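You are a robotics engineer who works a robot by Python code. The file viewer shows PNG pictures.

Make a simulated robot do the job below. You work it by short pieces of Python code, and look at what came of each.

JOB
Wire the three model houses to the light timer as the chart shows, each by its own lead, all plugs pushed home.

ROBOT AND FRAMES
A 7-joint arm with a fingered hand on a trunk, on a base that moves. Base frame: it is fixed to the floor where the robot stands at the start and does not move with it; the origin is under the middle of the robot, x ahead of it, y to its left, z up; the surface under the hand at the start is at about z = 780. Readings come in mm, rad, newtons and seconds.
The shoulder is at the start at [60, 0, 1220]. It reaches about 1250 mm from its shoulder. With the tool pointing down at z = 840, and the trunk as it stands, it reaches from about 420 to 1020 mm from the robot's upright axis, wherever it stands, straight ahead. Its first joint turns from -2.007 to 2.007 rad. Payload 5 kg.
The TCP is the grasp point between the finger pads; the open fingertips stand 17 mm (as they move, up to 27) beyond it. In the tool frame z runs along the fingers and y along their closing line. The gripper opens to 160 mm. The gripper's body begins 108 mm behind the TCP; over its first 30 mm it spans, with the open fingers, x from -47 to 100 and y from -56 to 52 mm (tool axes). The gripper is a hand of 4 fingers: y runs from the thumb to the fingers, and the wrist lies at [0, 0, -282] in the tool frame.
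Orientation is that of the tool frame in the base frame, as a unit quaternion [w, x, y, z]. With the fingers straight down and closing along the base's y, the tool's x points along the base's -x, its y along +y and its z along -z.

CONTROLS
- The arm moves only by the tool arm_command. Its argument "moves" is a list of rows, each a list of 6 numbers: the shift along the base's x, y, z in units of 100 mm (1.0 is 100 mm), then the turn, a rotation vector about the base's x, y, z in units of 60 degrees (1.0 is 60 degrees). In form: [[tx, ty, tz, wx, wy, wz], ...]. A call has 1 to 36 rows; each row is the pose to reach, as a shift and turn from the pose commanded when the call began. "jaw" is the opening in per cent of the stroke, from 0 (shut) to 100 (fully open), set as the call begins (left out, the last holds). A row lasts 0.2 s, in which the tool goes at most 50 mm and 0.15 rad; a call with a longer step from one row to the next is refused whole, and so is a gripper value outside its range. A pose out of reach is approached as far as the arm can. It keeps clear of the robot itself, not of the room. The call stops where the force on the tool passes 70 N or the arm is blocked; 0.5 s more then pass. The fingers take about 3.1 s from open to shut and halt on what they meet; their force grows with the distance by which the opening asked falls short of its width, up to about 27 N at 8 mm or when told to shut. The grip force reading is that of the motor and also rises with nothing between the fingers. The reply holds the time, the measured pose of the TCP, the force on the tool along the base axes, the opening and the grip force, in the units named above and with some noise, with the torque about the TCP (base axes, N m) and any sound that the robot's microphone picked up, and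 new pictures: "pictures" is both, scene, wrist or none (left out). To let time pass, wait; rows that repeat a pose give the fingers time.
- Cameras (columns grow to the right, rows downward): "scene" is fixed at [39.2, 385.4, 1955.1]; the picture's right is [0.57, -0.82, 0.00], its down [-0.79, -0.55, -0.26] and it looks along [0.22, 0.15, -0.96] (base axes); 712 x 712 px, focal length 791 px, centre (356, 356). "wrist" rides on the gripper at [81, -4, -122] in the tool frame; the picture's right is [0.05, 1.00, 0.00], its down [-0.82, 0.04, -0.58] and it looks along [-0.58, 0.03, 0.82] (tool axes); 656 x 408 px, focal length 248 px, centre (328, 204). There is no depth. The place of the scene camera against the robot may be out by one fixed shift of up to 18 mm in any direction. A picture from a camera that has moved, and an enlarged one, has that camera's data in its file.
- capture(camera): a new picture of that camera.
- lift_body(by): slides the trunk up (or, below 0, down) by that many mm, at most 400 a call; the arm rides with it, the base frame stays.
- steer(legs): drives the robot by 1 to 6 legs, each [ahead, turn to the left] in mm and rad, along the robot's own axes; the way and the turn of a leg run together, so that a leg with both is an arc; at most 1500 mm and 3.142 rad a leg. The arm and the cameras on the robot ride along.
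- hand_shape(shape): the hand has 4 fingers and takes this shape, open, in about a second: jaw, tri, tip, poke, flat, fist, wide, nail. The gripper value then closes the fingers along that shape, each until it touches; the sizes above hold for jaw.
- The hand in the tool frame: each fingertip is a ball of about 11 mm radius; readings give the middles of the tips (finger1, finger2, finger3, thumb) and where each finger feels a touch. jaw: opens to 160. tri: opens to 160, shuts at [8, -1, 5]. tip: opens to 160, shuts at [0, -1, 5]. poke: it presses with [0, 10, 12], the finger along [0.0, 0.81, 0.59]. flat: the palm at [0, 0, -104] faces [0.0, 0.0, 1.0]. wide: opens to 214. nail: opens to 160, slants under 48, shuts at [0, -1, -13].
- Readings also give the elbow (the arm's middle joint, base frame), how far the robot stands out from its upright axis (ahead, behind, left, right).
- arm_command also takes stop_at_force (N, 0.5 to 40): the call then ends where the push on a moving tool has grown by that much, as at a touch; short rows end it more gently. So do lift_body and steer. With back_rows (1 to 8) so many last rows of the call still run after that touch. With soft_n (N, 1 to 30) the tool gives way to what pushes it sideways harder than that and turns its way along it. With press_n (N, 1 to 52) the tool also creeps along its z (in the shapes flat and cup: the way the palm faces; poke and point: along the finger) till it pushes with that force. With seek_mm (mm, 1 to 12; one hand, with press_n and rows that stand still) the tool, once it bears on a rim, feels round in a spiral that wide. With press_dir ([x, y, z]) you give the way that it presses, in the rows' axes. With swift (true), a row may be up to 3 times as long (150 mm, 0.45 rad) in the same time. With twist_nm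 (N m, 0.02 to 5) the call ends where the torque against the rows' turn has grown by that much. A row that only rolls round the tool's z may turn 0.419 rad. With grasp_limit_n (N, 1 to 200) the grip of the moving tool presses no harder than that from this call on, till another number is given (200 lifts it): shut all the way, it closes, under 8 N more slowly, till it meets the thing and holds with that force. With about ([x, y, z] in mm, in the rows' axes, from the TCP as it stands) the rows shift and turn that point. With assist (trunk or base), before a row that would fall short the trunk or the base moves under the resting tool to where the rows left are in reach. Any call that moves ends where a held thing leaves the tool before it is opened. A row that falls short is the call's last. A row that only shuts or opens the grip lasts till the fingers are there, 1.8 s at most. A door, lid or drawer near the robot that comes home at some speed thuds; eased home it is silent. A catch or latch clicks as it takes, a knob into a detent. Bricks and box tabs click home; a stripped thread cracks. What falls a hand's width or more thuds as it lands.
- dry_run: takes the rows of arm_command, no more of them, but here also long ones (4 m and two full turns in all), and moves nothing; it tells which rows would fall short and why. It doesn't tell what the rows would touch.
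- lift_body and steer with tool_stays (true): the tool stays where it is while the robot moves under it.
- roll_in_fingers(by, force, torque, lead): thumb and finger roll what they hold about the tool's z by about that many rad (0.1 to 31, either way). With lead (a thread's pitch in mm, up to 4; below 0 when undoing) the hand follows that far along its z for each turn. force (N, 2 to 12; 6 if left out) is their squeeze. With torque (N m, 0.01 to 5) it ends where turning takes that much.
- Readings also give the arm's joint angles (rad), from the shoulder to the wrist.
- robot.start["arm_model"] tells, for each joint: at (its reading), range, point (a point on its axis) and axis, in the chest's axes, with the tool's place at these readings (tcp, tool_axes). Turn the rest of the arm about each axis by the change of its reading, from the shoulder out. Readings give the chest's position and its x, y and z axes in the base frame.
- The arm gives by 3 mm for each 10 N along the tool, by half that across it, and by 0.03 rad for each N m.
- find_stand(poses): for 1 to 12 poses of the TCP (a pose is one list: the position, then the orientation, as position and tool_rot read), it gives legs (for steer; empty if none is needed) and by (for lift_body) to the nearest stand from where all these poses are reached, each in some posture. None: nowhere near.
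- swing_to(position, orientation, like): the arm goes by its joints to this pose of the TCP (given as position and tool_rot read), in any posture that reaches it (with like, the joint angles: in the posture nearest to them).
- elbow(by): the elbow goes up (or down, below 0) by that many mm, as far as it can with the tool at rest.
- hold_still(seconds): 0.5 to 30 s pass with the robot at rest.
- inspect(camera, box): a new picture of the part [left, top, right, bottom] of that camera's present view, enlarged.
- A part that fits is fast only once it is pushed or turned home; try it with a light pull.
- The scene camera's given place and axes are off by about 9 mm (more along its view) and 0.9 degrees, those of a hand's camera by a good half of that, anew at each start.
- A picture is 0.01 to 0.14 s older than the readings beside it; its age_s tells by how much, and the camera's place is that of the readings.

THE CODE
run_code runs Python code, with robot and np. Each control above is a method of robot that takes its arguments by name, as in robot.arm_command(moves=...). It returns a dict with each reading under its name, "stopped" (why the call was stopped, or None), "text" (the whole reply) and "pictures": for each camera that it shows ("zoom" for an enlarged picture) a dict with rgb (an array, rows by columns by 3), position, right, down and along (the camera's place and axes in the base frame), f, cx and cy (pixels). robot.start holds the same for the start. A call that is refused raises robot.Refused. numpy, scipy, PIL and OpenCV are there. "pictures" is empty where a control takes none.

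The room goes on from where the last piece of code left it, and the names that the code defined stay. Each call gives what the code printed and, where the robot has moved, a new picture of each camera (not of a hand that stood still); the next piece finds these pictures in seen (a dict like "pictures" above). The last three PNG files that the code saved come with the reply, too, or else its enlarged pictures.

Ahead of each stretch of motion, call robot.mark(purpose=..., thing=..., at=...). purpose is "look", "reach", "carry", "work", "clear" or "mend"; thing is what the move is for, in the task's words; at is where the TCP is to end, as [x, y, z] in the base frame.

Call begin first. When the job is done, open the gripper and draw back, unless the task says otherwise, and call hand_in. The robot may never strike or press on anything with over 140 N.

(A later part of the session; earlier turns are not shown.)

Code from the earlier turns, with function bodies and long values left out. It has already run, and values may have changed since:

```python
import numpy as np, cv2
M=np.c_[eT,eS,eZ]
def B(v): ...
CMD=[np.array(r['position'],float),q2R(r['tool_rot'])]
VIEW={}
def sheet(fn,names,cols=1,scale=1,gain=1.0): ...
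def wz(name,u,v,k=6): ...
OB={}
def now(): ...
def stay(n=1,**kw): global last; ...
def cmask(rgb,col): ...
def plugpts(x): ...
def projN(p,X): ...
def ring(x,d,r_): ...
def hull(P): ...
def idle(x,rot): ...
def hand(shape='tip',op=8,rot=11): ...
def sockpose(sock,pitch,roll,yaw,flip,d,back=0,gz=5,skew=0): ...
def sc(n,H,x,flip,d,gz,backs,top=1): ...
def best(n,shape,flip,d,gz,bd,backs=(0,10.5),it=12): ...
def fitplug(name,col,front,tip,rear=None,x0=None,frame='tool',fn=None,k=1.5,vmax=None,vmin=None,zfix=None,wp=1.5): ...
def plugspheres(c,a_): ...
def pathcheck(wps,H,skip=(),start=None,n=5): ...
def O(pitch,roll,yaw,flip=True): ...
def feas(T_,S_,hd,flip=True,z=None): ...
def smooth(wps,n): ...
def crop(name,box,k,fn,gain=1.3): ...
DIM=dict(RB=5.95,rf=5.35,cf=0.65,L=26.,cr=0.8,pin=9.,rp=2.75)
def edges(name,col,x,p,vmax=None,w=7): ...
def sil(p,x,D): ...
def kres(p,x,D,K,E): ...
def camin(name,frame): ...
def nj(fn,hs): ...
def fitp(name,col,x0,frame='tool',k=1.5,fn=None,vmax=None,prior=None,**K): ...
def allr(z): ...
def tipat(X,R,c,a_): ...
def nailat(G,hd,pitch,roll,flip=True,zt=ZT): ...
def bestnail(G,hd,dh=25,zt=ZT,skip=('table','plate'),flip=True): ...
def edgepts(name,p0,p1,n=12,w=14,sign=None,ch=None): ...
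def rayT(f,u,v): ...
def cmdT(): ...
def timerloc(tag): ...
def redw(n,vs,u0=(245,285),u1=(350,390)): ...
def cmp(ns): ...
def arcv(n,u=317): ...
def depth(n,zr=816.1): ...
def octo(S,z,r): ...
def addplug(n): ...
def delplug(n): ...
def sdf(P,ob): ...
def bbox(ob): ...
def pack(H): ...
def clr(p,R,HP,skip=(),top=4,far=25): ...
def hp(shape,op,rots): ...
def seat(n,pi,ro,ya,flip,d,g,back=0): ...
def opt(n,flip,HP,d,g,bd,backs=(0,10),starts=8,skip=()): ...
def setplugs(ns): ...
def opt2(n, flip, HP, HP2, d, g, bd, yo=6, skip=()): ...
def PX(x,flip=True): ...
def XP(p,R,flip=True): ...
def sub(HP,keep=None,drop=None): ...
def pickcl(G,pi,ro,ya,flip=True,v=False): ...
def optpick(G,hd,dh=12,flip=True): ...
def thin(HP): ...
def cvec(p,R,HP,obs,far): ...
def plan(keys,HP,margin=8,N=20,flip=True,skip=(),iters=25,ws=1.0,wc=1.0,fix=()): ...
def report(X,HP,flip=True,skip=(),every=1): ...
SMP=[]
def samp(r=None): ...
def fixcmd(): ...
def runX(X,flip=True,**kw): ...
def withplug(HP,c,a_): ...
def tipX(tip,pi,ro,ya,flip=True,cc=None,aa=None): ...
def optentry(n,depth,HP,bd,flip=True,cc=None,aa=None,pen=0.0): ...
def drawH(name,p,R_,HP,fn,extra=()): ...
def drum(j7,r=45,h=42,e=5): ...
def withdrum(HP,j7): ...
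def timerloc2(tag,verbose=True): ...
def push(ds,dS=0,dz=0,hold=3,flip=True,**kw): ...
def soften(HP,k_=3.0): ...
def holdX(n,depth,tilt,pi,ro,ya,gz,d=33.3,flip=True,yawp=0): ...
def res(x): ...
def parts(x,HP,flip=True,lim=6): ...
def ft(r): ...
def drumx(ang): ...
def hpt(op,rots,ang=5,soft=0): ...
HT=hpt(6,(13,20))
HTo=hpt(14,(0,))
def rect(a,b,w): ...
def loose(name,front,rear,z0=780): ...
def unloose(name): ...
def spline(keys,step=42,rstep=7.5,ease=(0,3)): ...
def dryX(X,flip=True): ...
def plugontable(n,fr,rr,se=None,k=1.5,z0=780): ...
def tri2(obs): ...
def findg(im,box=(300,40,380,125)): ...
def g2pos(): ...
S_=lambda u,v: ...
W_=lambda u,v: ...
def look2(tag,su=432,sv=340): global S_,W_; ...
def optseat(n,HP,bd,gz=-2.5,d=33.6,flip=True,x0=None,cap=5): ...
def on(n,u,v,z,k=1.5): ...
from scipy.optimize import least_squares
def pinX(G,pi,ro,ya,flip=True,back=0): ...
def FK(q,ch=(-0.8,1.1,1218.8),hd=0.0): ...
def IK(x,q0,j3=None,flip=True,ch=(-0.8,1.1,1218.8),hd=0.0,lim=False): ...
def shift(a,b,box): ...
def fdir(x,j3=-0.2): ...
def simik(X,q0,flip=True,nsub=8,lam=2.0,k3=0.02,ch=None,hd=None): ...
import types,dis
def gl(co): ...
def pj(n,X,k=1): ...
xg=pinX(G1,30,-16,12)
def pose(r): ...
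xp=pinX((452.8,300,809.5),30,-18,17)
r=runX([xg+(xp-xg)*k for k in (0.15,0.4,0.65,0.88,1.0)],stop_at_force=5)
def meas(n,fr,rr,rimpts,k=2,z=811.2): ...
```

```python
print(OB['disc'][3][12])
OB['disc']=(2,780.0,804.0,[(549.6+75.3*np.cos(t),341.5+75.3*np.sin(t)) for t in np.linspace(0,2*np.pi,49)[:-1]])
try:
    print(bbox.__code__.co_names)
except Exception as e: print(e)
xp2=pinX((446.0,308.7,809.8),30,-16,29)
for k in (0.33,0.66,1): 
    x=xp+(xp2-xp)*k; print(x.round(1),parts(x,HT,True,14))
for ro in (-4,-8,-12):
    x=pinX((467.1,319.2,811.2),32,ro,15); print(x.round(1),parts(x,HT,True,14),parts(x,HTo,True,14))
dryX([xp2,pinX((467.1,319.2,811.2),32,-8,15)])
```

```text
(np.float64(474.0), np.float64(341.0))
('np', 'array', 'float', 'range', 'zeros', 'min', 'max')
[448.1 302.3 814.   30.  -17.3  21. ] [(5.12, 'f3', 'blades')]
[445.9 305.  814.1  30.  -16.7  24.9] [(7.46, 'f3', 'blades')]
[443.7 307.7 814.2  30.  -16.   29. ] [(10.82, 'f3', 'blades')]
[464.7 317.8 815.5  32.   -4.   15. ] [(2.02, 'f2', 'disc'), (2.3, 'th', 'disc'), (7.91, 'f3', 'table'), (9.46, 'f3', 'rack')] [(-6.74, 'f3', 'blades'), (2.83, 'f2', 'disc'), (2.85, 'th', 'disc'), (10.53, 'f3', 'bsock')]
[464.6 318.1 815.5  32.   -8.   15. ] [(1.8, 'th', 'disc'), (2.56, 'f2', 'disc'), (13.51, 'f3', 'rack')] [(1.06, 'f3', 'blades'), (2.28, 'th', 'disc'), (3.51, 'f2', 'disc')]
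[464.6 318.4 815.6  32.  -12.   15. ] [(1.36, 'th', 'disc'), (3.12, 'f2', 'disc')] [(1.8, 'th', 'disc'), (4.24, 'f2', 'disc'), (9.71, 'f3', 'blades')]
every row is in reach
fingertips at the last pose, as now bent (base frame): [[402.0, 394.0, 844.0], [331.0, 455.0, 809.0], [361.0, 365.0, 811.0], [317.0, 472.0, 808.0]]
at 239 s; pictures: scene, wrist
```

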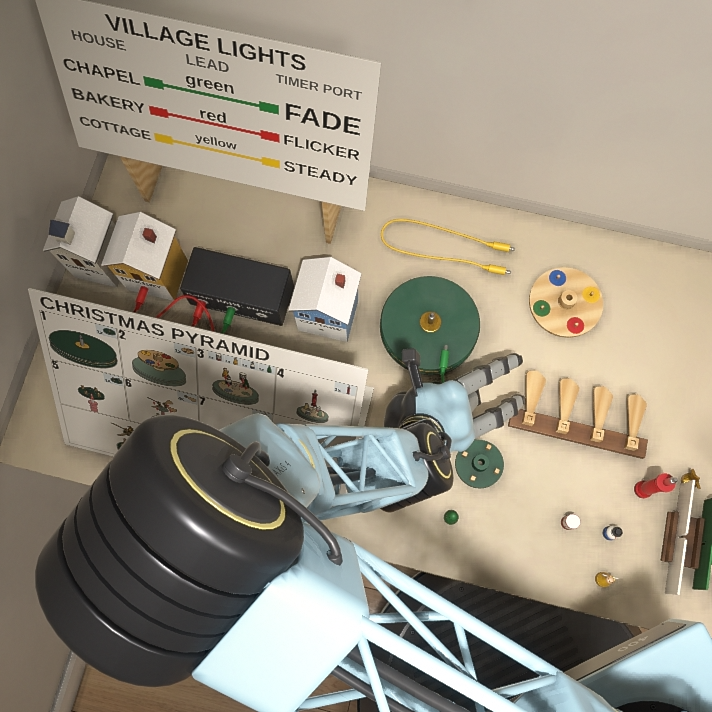

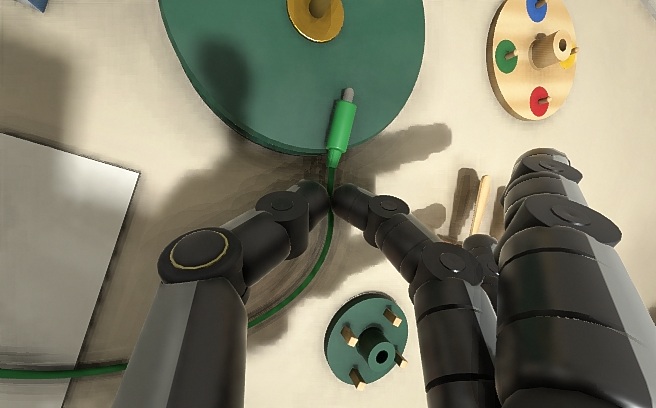

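```python
robot.mark(purpose='work',thing='green lead: draw its plug over the rim of the base',at=[float(v) for v in B(xp2[:3])])
r=runX([xp+(xp2-xp)*k for k in (0.15,0.4,0.65,0.88,1.0)],stop_at_force=5)
wz('v5',333,160,3); sheet('a.png',['v5'],1,2,1.2)
```

```text
t 240.3 TS [444.83 307.02 813.4 ] F [-0.42  0.59  0.4 ] tq [-0.01, -0.01, -0.01] open 0.0 ff 5.0 stop None
    {'fingertips': [[29.8, 104.7, 0.3], [-0.4, 9.8, 6.5], [-30.2, 100.5, 1.3], [0.0, -12.0, 5.6]], 'joint angles': [-0.581, 0.953, -0.429, 2.478, 0.248, -0.592, 1.815], 'elbow': [26.9, 482.1, 1476.1], "joints allow a turn about the tool's z of": [2.967, -3.491]}
at 241 s; pictures: scene, wrist, a.png
```

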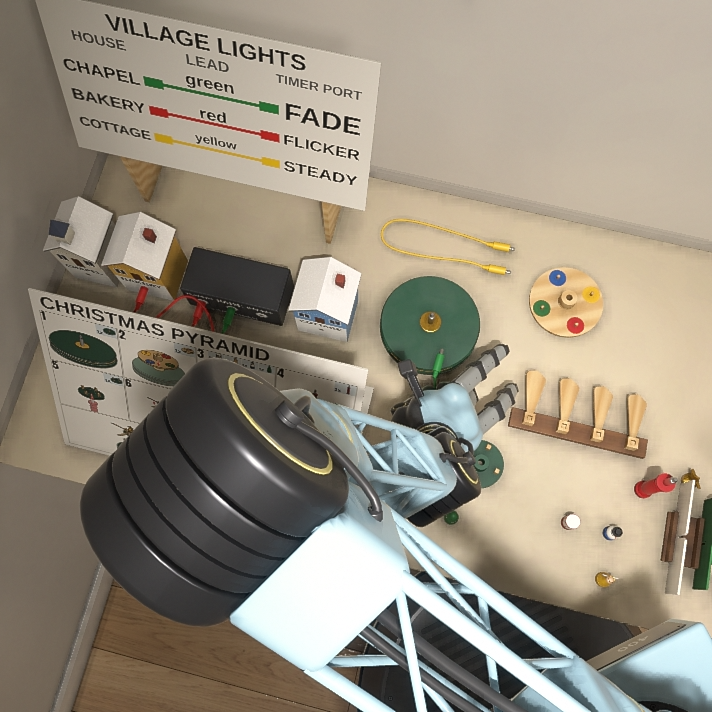

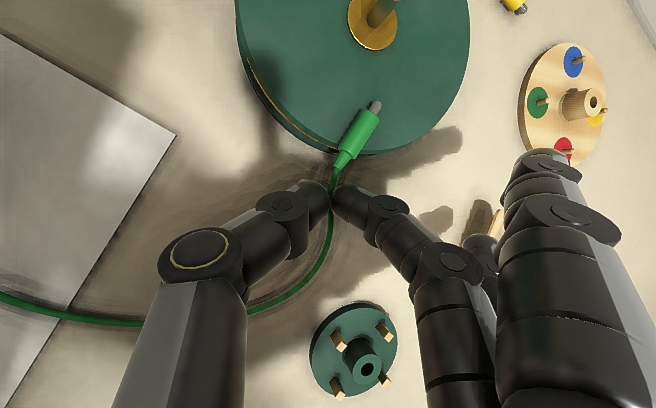

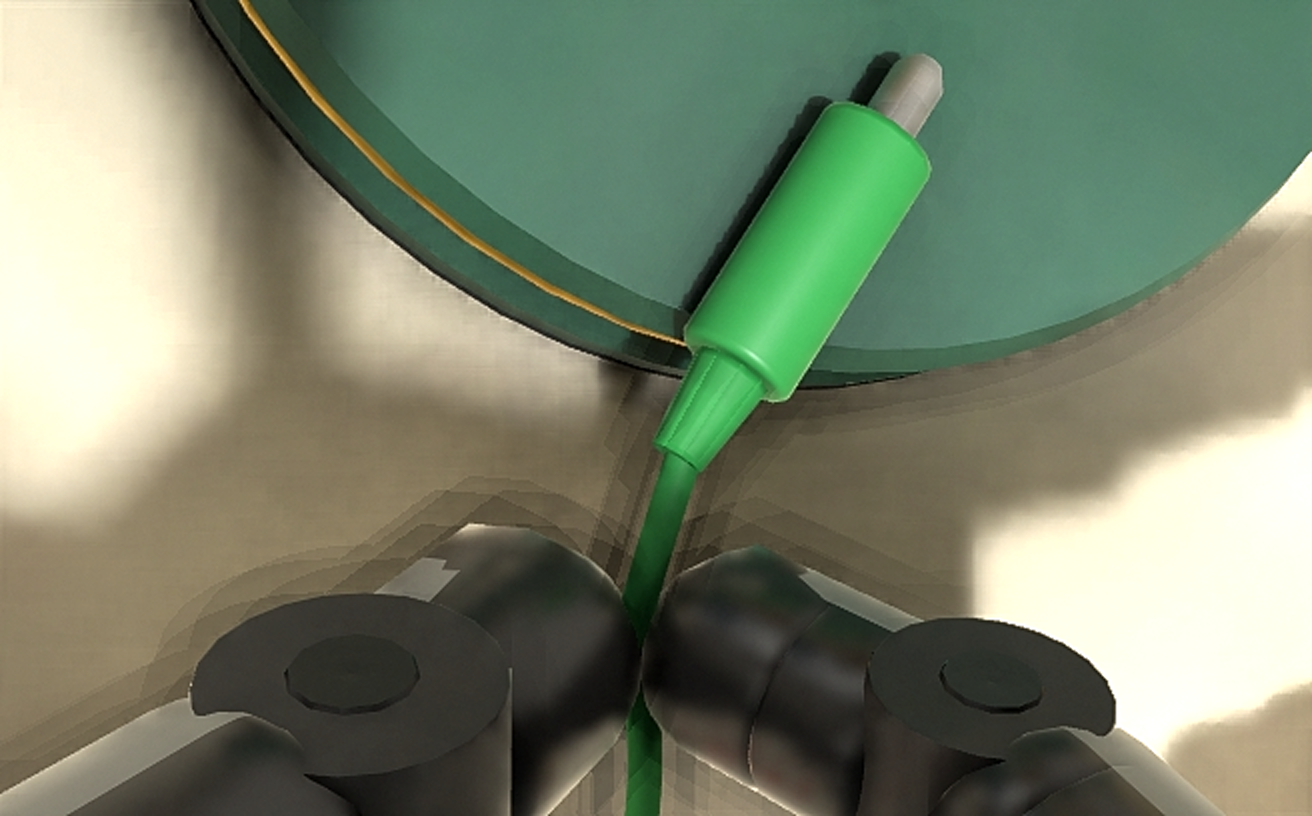

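```python
a,b,u_,cen=meas('v5',(882,136),(738,370),((340,65),(410,148),(500,225),(600,282),(860,348),(960,340),(1100,306),(1250,212)))
print(now()[0],cmdT())
print([on('v5',u,v,803,2).round(1) for u,v in ((310,65),(385,160),(480,238),(590,300),(860,372),(1000,358))])
pinch=b-7.5*u_
def best(pinch,hd):
    out=[]
    for ya in (hd,hd+5,hd+10):
        for ro in (-4,-8,-12):
            x=pinX(pinch,32,ro,ya); print(round(ya),ro,parts(x,HT,True,8),parts(x,HTo,True,8))
best(pinch,np.degrees(np.arctan2(u_[1],u_[0])))
```

```text
front [503.3 312.7 811.2] rear [476.2 313.4 811.2] len 27.1 hd -1.5 cen [552.  340.1] [-0.8  0.   0.5  0.5  0.1 -0.3 -0.  -0.1] d_rim 20.5 pinch [468.7 313.6 811.2]
[444.32 306.04 813.37] [443.7  307.69 814.24]
[array([478.9, 360.6, 803. ]), array([475.6, 350.7, 803. ]), array([474.7, 339.7, 803. ]), array([475.8, 327.6, 803. ]), array([485.9, 299.5, 803. ]), array([496.2, 286.4, 803. ])]
-2 -4 [(-1.91, 'th', 'disc'), (5.83, 'f3', 'rack'), (6.11, 'f2', 'disc'), (7.91, 'f3', 'table')] [(-2.56, 'th', 'disc'), (5.85, 'f3', 'bsock'), (7.91, 'f2', 'disc')]
-2 -8 [(-2.62, 'th', 'disc'), (6.51, 'f2', 'disc')] [(-3.48, 'th', 'disc')]
-2 -12 [(-3.23, 'th', 'disc'), (4.99, 'link6', 'placard'), (6.92, 'f2', 'disc')] [(-4.25, 'th', 'disc'), (4.99, 'link6', 'placard')]
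3 -4 [(-0.96, 'th', 'disc'), (4.04, 'f3', 'rack'), (5.14, 'f2', 'disc'), (7.91, 'f3', 'table')] [(-1.36, 'th', 'disc'), (3.81, 'f3', 'bsock'), (6.66, 'f2', 'disc')]
3 -8 [(-1.6, 'th', 'disc'), (5.57, 'f2', 'disc')] [(-2.17, 'th', 'disc'), (7.18, 'f2', 'disc')]
3 -12 [(-2.15, 'th', 'disc'), (6.01, 'f2', 'disc')] [(-2.83, 'th', 'disc'), (7.74, 'f2', 'disc')]
8 -4 [(0.06, 'th', 'disc'), (2.96, 'f3', 'rack'), (4.16, 'f2', 'disc'), (7.91, 'f3', 'table')] [(-2.34, 'f3', 'blades'), (-0.05, 'th', 'disc'), (2.9, 'f3', 'bsock'), (5.4, 'f2', 'disc')]
8 -8 [(-0.52, 'th', 'disc'), (4.62, 'f2', 'disc')] [(-0.76, 'th', 'disc'), (3.03, 'f3', 'blades'), (5.97, 'f2', 'disc')]
8 -12 [(-1.02, 'th', 'disc'), (5.1, 'f2', 'disc')] [(-1.35, 'th', 'disc'), (6.57, 'f2', 'disc')]
at 241 s; pictures: none, as the robot has not moved
```

```python
xp3=pinX((444.2,308.2,810.0),31,-9,13)
for k in (0.5,1): 
    x=xp2+(xp3-xp2)*k; print(x.round(1),parts(x,HT,True,14))
r=runX([xp2+(xp3-xp2)*k for k in (0.2,0.5,0.8,1.0)],stop_at_force=5)
wz('v6',333,160,3); sheet('a.png',['v6'],1,2,1.2)
```

```text
[442.7 307.5 814.3  30.5 -12.5  21. ] [(6.1, 'f3', 'blades'), (12.76, 'f3', 'rack')]
[441.8 307.3 814.4  31.   -9.   13. ] [(7.15, 'f3', 'rack'), (12.05, 'f3', 'bsock'), (13.62, 'f3', 'blades')]
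t 242.2 TS [442.33 307.21 813.5 ] F [ 0.05  0.41 -0.7 ] tq [-0.02, -0.0, -0.01] open 0.0 ff 5.0 stop None
    {'fingertips': [[29.8, 104.7, 0.3], [-0.4, 9.8, 6.5], [-30.2, 100.5, 1.3], [0.0, -12.0, 5.6]], 'joint angles': [-0.527, 0.913, -0.365, 2.459, 0.384, -0.524, 1.951], 'elbow': [49.8, 469.9, 1495.7], "joints allow a turn about the tool's z of": [2.793, -4.014]}
at 242 s; pictures: scene, wrist, a.png
```

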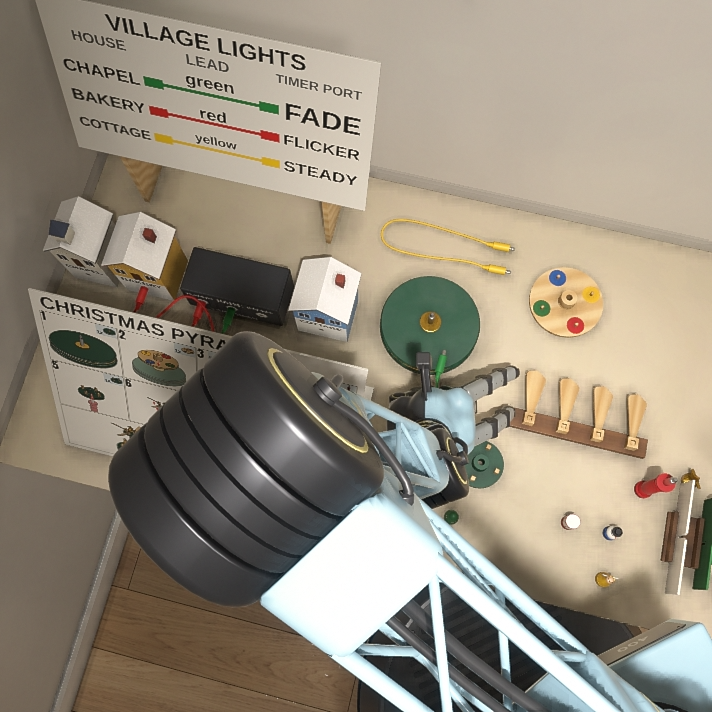

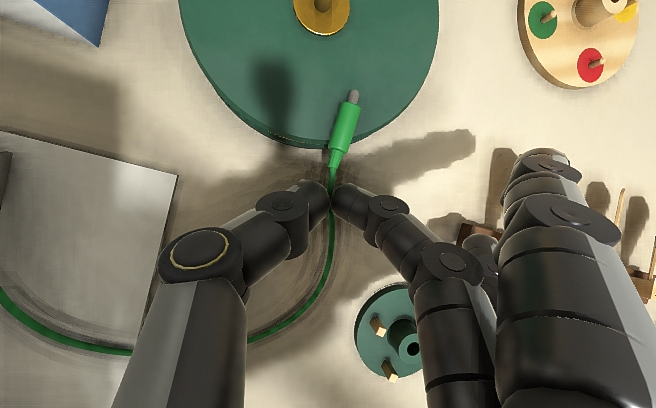

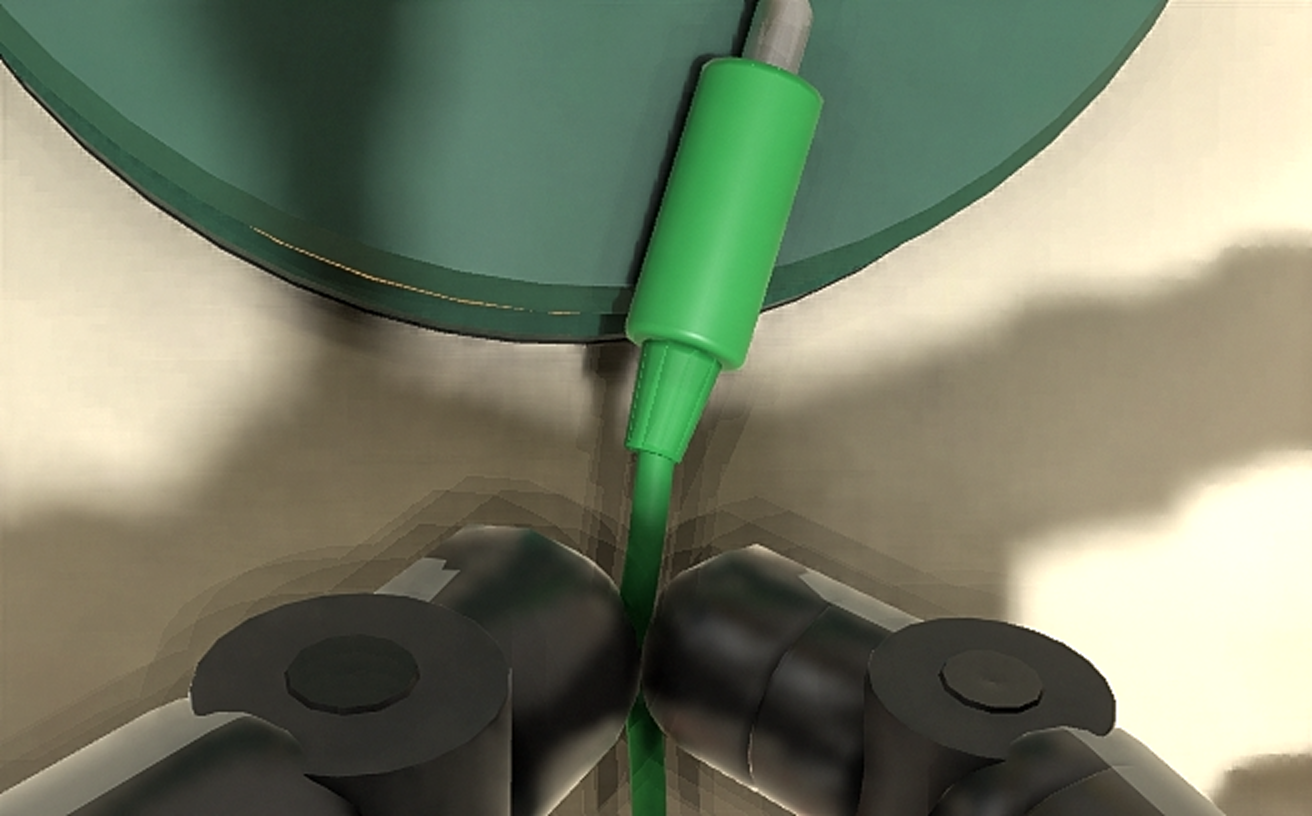

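```python
a,b,u_,cen=meas('v6',(762,81),(685,347),((40,35),(150,150),(300,237),(450,275),(600,287),(850,243),(980,170),(1100,50)))
pn,Rn=now(); print(pn,cmdT(), XP(pn,Rn).round(2))
pinch=b-7.5*u_
best(pinch,np.degrees(np.arctan2(u_[1],u_[0])))
c,a_,xx=fitp('v6','green',x0=[45,-2,30,0,0.5],fn='o.png',k=2,base=(783,62),rear=(685,347)) if False else (None,None,None)
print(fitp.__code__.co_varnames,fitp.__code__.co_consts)
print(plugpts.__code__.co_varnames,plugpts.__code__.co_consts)
```

```text
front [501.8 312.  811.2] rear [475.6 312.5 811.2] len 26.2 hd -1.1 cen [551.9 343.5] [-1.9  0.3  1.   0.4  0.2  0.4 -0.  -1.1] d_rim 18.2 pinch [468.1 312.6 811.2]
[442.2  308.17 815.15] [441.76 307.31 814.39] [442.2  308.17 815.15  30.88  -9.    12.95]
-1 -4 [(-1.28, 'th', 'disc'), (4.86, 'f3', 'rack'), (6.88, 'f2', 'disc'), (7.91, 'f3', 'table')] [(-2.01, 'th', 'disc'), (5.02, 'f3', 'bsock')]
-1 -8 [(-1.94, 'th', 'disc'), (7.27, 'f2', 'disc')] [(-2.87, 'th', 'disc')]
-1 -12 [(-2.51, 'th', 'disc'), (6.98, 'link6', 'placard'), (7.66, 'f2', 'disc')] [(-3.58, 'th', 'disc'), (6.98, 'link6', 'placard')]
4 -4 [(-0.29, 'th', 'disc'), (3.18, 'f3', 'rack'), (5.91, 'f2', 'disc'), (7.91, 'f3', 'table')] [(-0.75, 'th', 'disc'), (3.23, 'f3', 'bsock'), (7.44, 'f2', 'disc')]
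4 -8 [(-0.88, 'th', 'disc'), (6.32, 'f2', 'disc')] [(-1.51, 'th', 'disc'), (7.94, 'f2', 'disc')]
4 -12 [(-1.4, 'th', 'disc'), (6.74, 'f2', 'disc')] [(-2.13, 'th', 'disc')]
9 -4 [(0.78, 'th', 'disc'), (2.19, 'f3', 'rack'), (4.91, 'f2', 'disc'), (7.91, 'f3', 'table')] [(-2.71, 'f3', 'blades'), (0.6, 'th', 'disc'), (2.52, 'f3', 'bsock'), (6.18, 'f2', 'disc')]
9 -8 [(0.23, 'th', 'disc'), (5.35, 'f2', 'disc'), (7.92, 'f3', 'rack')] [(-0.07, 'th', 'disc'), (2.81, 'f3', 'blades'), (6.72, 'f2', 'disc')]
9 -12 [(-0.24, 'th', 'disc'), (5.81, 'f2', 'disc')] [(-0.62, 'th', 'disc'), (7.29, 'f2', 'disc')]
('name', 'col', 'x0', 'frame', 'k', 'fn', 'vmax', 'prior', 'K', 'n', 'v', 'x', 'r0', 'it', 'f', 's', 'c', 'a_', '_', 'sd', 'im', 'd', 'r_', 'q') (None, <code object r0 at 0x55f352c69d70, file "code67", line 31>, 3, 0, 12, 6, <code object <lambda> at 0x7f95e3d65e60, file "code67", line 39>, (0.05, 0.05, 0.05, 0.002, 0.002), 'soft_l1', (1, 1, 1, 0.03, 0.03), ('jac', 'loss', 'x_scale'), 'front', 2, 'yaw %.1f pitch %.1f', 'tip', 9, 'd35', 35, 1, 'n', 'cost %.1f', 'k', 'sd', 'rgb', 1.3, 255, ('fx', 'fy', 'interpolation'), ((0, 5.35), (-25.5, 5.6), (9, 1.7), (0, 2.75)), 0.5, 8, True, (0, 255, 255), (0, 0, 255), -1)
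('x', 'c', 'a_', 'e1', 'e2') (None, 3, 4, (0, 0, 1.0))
at 242 s; pictures: none, as the robot has not moved
```

```python
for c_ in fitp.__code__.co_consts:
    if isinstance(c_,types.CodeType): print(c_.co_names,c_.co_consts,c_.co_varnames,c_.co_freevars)
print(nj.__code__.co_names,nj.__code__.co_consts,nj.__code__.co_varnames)
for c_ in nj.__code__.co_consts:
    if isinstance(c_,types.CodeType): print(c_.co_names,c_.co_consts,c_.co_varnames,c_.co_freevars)
import io,contextlib
dis.dis(plugpts)
```

```text
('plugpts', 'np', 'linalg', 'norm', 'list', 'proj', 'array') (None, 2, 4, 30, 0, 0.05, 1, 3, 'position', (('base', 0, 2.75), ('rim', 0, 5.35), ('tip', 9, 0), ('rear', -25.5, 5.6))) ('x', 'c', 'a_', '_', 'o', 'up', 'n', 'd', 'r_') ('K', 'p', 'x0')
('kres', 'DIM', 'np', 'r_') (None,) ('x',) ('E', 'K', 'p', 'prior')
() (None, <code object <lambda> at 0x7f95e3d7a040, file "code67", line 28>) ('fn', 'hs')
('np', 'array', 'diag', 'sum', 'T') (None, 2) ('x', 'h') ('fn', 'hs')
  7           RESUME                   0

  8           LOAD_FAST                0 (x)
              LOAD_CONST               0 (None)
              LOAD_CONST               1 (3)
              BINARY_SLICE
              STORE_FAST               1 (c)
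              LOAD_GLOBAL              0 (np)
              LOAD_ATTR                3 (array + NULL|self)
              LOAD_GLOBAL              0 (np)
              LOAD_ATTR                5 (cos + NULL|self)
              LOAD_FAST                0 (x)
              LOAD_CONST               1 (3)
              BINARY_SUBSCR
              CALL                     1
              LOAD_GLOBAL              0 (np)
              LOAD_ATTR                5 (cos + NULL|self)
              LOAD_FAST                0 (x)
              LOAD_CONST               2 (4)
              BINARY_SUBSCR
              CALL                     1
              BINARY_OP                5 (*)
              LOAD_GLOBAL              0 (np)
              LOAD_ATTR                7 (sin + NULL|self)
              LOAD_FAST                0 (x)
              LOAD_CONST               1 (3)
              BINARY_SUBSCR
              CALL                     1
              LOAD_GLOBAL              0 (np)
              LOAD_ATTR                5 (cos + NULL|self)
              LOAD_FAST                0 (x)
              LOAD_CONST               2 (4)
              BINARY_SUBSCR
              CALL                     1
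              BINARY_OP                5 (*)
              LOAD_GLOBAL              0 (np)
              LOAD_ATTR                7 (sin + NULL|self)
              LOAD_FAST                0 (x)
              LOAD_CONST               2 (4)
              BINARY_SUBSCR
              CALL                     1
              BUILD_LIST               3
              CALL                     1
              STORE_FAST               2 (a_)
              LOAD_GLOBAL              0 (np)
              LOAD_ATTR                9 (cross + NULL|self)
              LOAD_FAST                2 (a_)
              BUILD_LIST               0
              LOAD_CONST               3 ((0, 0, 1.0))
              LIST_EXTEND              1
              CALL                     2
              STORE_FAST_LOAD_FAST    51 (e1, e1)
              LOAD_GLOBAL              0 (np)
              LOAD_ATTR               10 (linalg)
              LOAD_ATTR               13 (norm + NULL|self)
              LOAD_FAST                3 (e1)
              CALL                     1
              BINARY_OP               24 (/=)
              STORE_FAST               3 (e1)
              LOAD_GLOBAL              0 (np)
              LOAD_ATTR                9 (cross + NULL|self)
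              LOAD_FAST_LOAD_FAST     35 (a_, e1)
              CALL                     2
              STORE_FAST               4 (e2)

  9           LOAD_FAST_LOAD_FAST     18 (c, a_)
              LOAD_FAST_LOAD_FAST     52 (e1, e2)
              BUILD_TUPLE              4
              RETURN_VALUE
at 242 s; pictures: none, as the robot has not moved
```

```python
pn,Rn=now()
ct=Rn.T@(a-pn); at=Rn.T@u_
c,a_,xx=fitp('v6','green',x0=[*ct,np.arctan2(at[1],at[0]),np.arcsin(at[2])],fn='o.png',k=2,rim=(768,64),rear=(688,341))
pc,Rc=cmdT(),M.T@CMD[1]
fw=pc+Rc@c; aw=Rc@a_
print('front',fw.round(1),'dir',aw.round(3),'pinch',(fw-33.3*aw).round(1))
```

```text
v6 front [49.79, 8.66, 30.92] yaw 14.6 pitch 21.4 tip [57.9, 10.77, 34.21] d35 [18.3, 0.4, 18.1] n 27 cost 40.0 k [-4.59 -6.44] sd [1.42, 0.15, 2.51] [1.54 8.71]
front [500.8 312.  814.9] dir [0.98 0.01 0.19] pinch [468.1 311.6 808.7]
at 242 s; pictures: o.png
```

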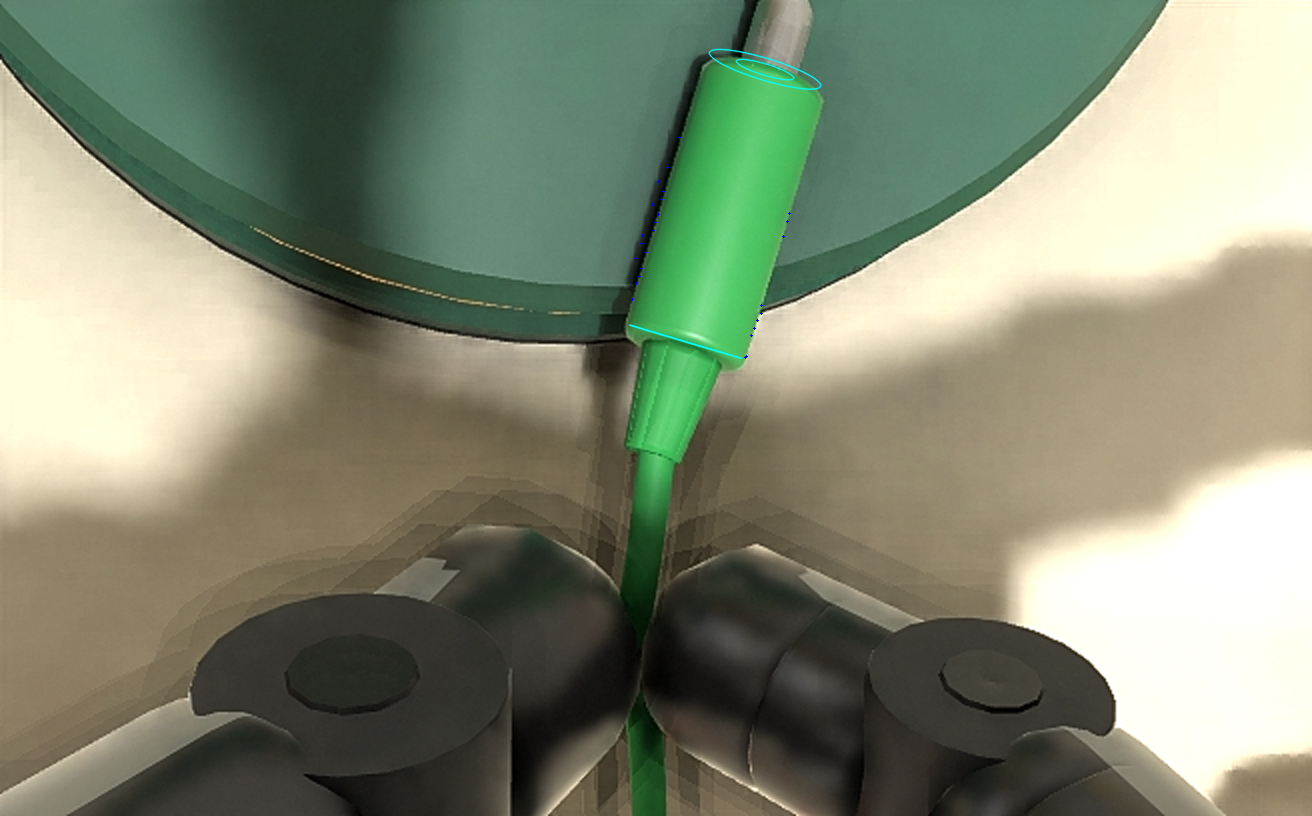

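```python
xs=pinX((466.8,311.6,811.4),32,-7,7)
print(parts(xs,hpt(10,(0,13)),True,8))
robot.mark(purpose='reach',thing='free plug of the green lead',at=[float(v) for v in B(xs[:3])])
r=runX([xp3]+[xp3+(xs-xp3)*k for k in (0.2,0.5,0.8,1.0)],jaw=6.5,stop_at_force=3)
wz('v7',333,175,3); sheet('a.png',['v7'],1,2,1.2)
```

```text
[(1.09, 'th', 'disc'), (5.46, 'f3', 'blades'), (6.21, 'f3', 'rack'), (7.87, 'f2', 'disc')]
t 244.8 TS [462.02 309.49 813.  ] F [-0.73  0.06 -0.2 ] tq [0.0, -0.02, -0.01] open 10.9 ff 0.1 stop stopped in row 5: the force on the tool changed by as much as was asked; the commanded pose now lies on the row's line, as far along as the tool got
    {'fingertips': [[30.3, 118.7, -9.9], [0.1, 15.6, 6.3], [-30.3, 124.4, -15.5], [-0.6, -17.9, 4.3]], 'joint angles': [-0.506, 0.913, -0.37, 2.417, 0.436, -0.483, 1.976], 'elbow': [56.7, 469.6, 1493.4], "joints allow a turn about the tool's z of": [2.618, -4.189], 'stopped in row 5': "the force on the tool changed by as much as was asked; the commanded pose now lies on the row's line, as far along as the tool got"}
at 245 s; pictures: scene, wrist, a.png
```

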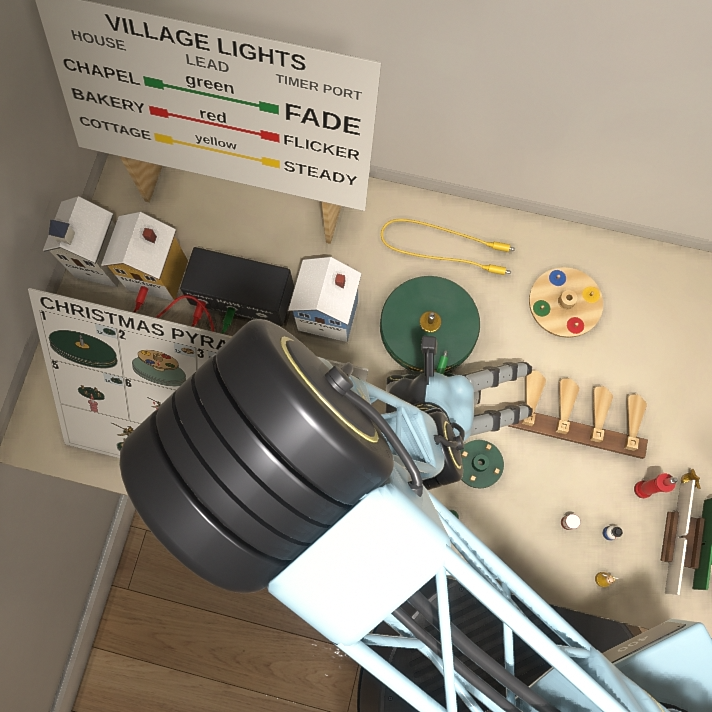

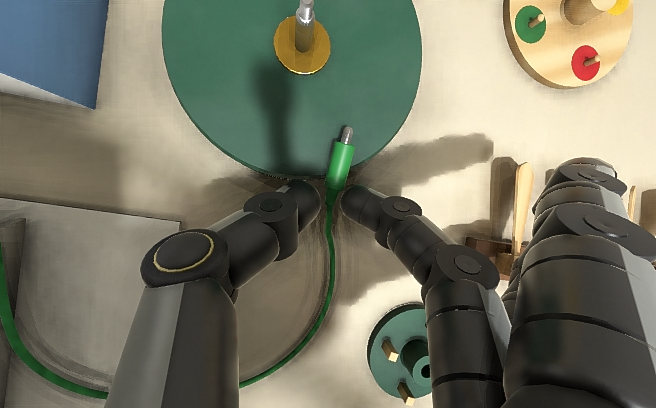

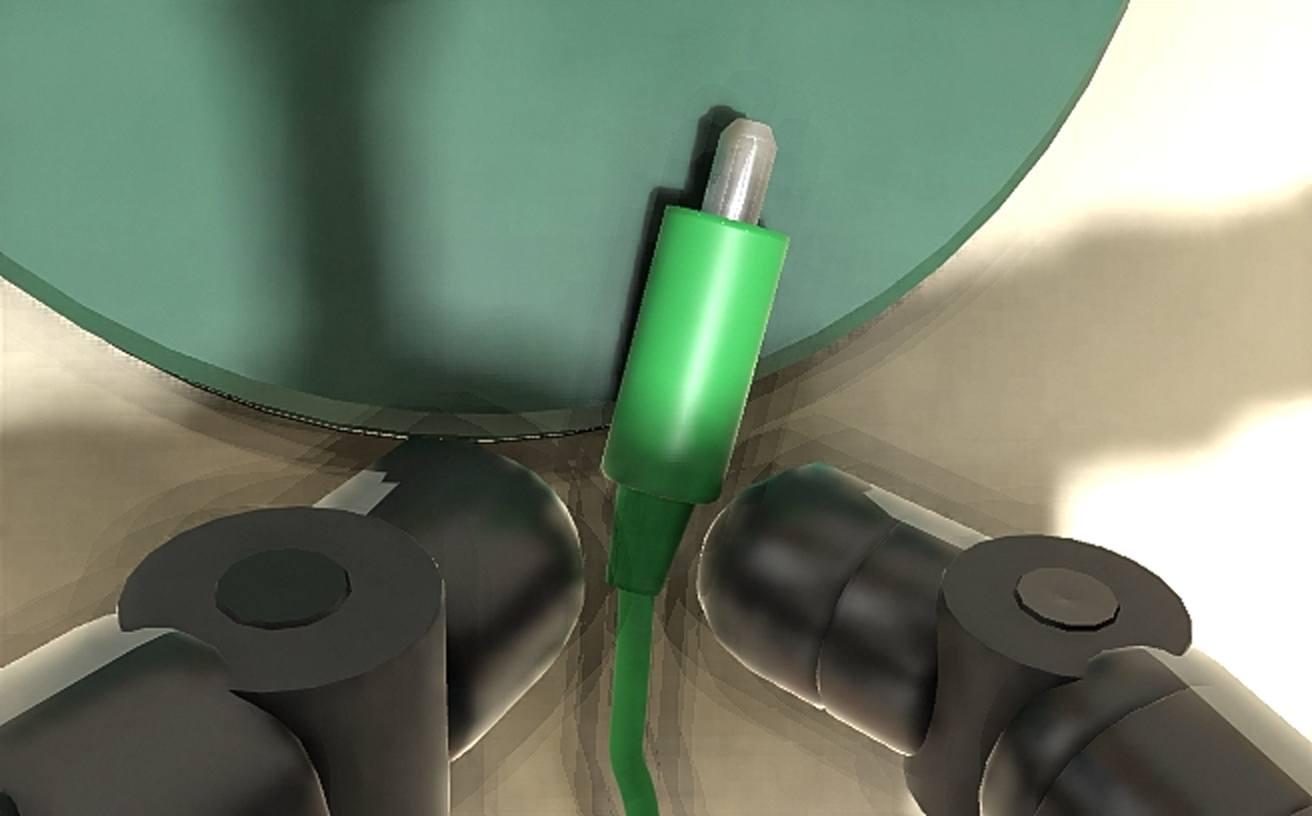

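```python
print(DIM, xs.round(1), XP(cmdT(),M.T@CMD[1]).round(1), XP(*now()).round(1))
wz('v8',336,172,6)
im=VIEW['v8']['rgb'].astype(float); print(im.shape,VIEW['v8']['f'])
from scipy.ndimage import map_coordinates,gaussian_filter
def width(n,p0,p1,ts,half=80,chn=lambda im: im[...,1]-0.5*im[...,0]-0.5*im[...,2]):
    im=gaussian_filter(chn(VIEW[n]['rgb'].astype(float)),0.7); p0=np.array(p0,float);p1=np.array(p1,float)
    d=(p1-p0)/np.linalg.norm(p1-p0); nn=np.array([d[1],-d[0]]); out=[]
    for t in ts:
        ss=np.arange(-half,half,0.1); pr=[]
        for w_ in (-3,-1.5,0,1.5,3):
            pt=p0+(p1-p0)*t+d*w_+ss[:,None]*nn; pr.append(map_coordinates(im,[pt[:,1],pt[:,0]],order=1))
        g_=np.gradient(np.mean(pr,0)); l=np.argmax(g_*(ss<-half*0.5)); r_=np.argmin(g_*(ss>half*0.5)); out.append((round(ss[l],1),round(ss[r_],1),round(ss[r_]-ss[l],1)))
    return out
sheet('a.png',['v8'],1,2,1.2)
print(width('v8',(383,30),(318,300),(0.1,0.25,0.4,0.55,0.7,0.85)))
```

```text
{'RB': np.float64(5.984948752752745), 'rf': np.float64(5.967995824642115), 'cf': 0.65, 'L': np.float64(26.086451133806307), 'cr': 0.8, 'pin': np.float64(9.15031198833518), 'rp': np.float64(2.6509050501151035)} [464.2 310.8 815.7  32.   -7.    7. ] [462.  309.5 813.   31.7  -7.3   7.5] [462.9 310.8 814.3  31.8  -7.3   7.3]
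(408, 656, 3) 1481.6
[(np.float64(-63.8), np.float64(62.4), np.float64(126.2)), (np.float64(-64.4), np.float64(61.4), np.float64(125.8)), (np.float64(-64.7), np.float64(60.3), np.float64(125.0)), (np.float64(-65.3), np.float64(59.5), np.float64(124.8)), (np.float64(-65.5), np.float64(58.3), np.float64(123.8)), (np.float64(-66.1), np.float64(57.4), np.float64(123.5))]
at 245 s; pictures: a.png
```

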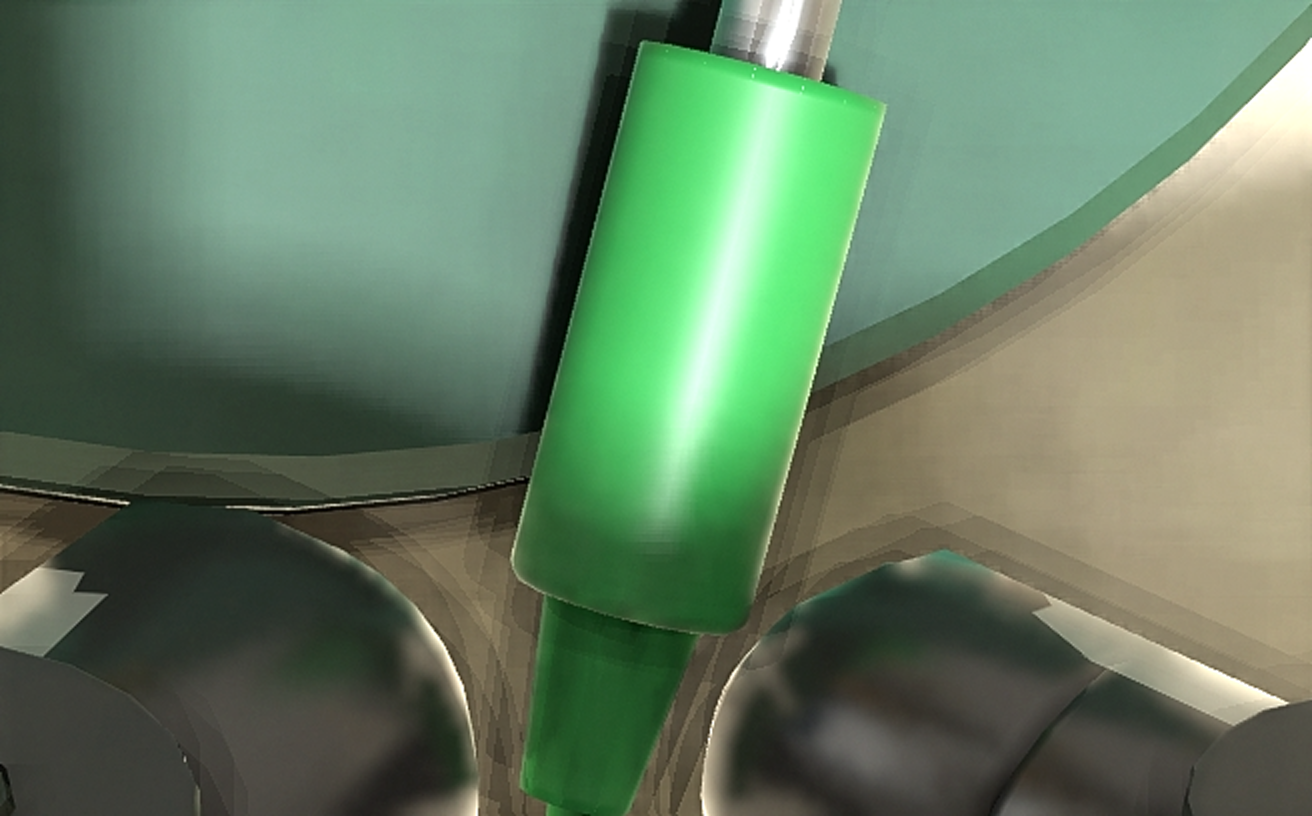

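```python
xc=np.array([462.6,310.5,814.9,31.9,-7.1,7.4]); p_,R_=PX(xc); CMD[0]=B(p_); CMD[1]=M@R_; SMP.clear()
r=stay(3,jaw=0,grasp_limit_n=8); print(r.get('touch'))
wz('v9',333,165,4); sheet('a.png',['v9'],1,2,1.2)
```

```text
t 246.2 TS [462.45 306.97 815.  ] F [ 0.15  0.69 -0.1 ] tq [-0.0, -0.04, 0.02] open 2.1 ff 4.1 stop None
    {'mean force': [-0.31, -0.03, 0.27], 'fingertips': [[29.6, 111.6, -4.3], [0.4, 11.7, 6.2], [-30.2, 109.2, -2.9], [0.1, -14.5, 4.0]], 'touch': [None, [0.8, 3.3, 7.6], None, [-0.1, -2.4, 6.5]], 'joint angles': [-0.506, 0.911, -0.37, 2.419, 0.436, -0.483, 1.976], 'elbow': [58.0, 470.3, 1494.7], "joints allow a turn about the tool's z of": [2.618, -4.189]}
[None, [0.8, 3.3, 7.6], None, [-0.1, -2.4, 6.5]]
at 246 s; pictures: scene, wrist, a.png
```

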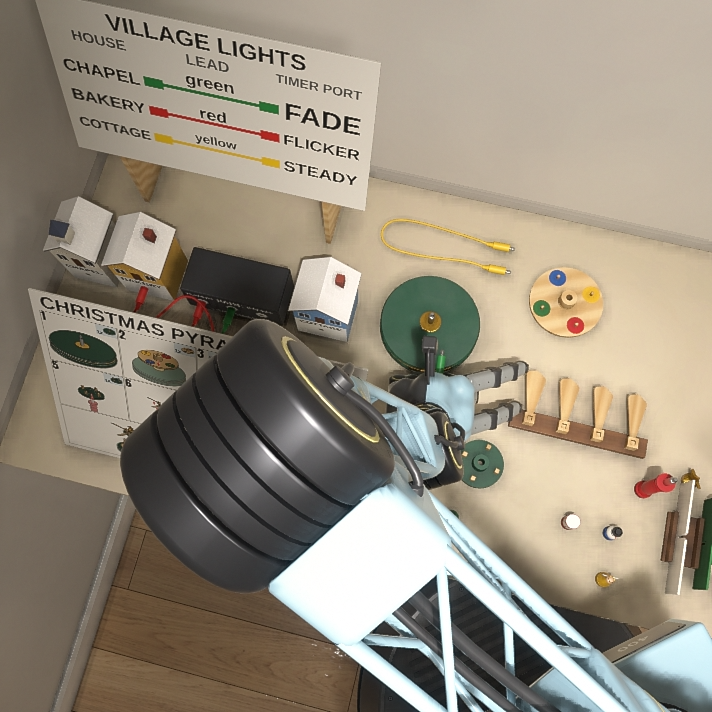

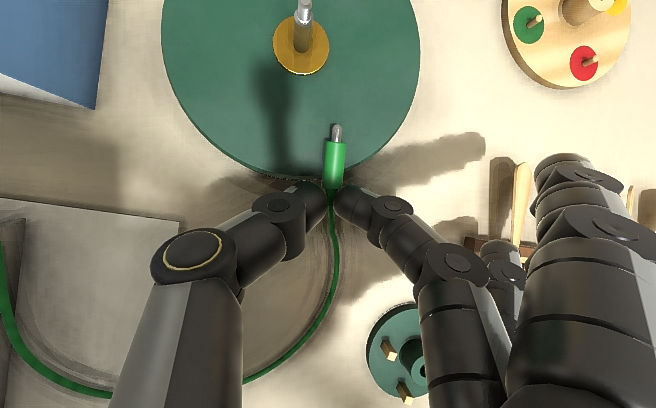

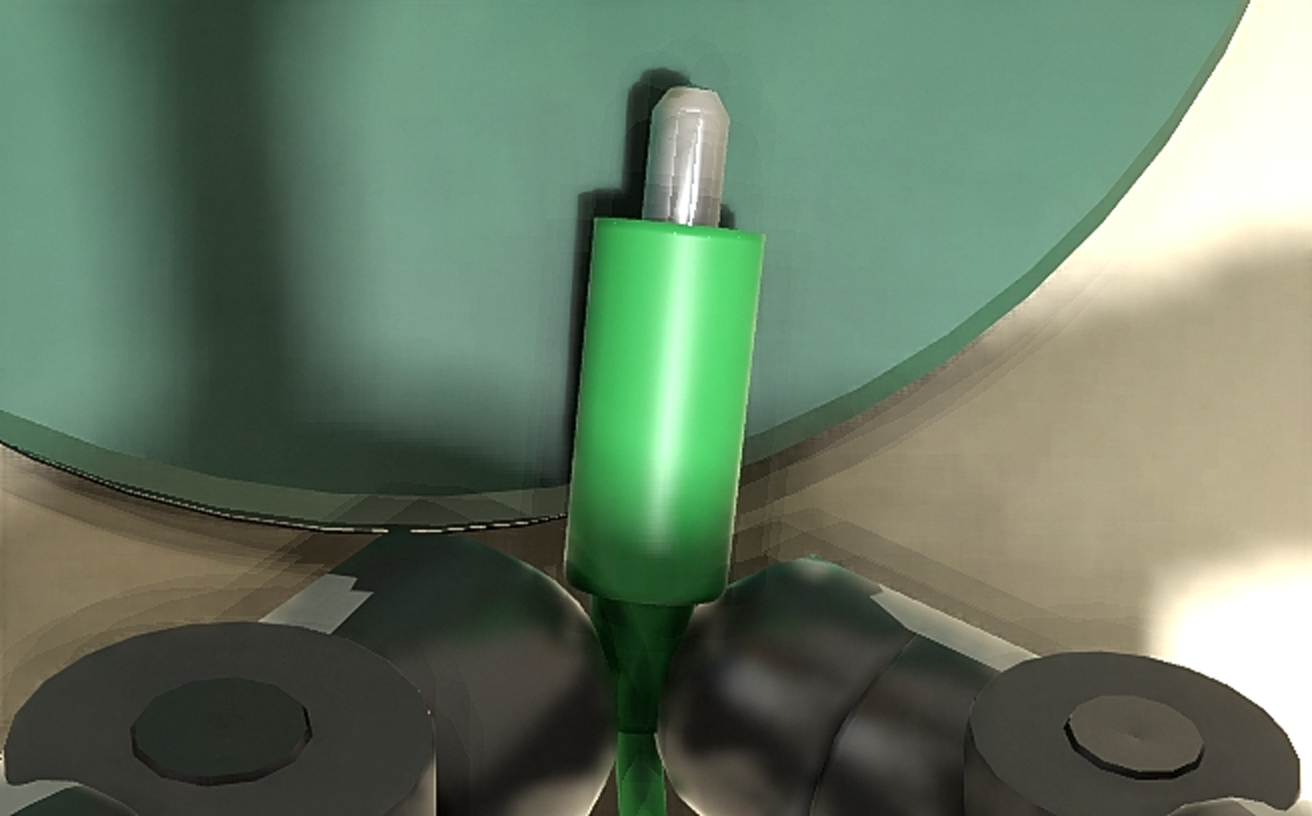

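```python
robot.mark(purpose='carry',thing='green lead plug to the CHAPEL socket',at=[float(v) for v in B((461,859.5,820.4))])
xl=np.array([458,314,850,30,-5,5.])
print(parts(xl,HT,True,15))
r=runX([xc]+[xc+(xl-xc)*k for k in (0.12,0.35,0.62,0.87,1.0)],jaw=0,grasp_limit_n=12)
wz('w1',333,165,4); sheet('a.png',['w1'],1,2,1.2)
```

```text
[]
t 247.9 TS [456.63 310.78 849.2 ] F [ 0.37 -1.    0.8 ] tq [0.02, 0.0, 0.02] open 1.2 ff 5.0 stop None
    {'fingertips': [[30.4, 99.6, 3.7], [0.0, 11.5, 7.6], [-30.4, 98.9, 3.0], [-0.3, -13.7, 4.2]], 'touch': [None, [1.5, 3.4, 7.6], None, [0.3, -2.3, 6.4]], 'joint angles': [-0.501, 0.805, -0.384, 2.445, 0.447, -0.398, 1.957], 'elbow': [59.3, 438.3, 1537.3], "joints allow a turn about the tool's z of": [2.618, -5.061]}
at 248 s; pictures: scene, wrist, a.png
```

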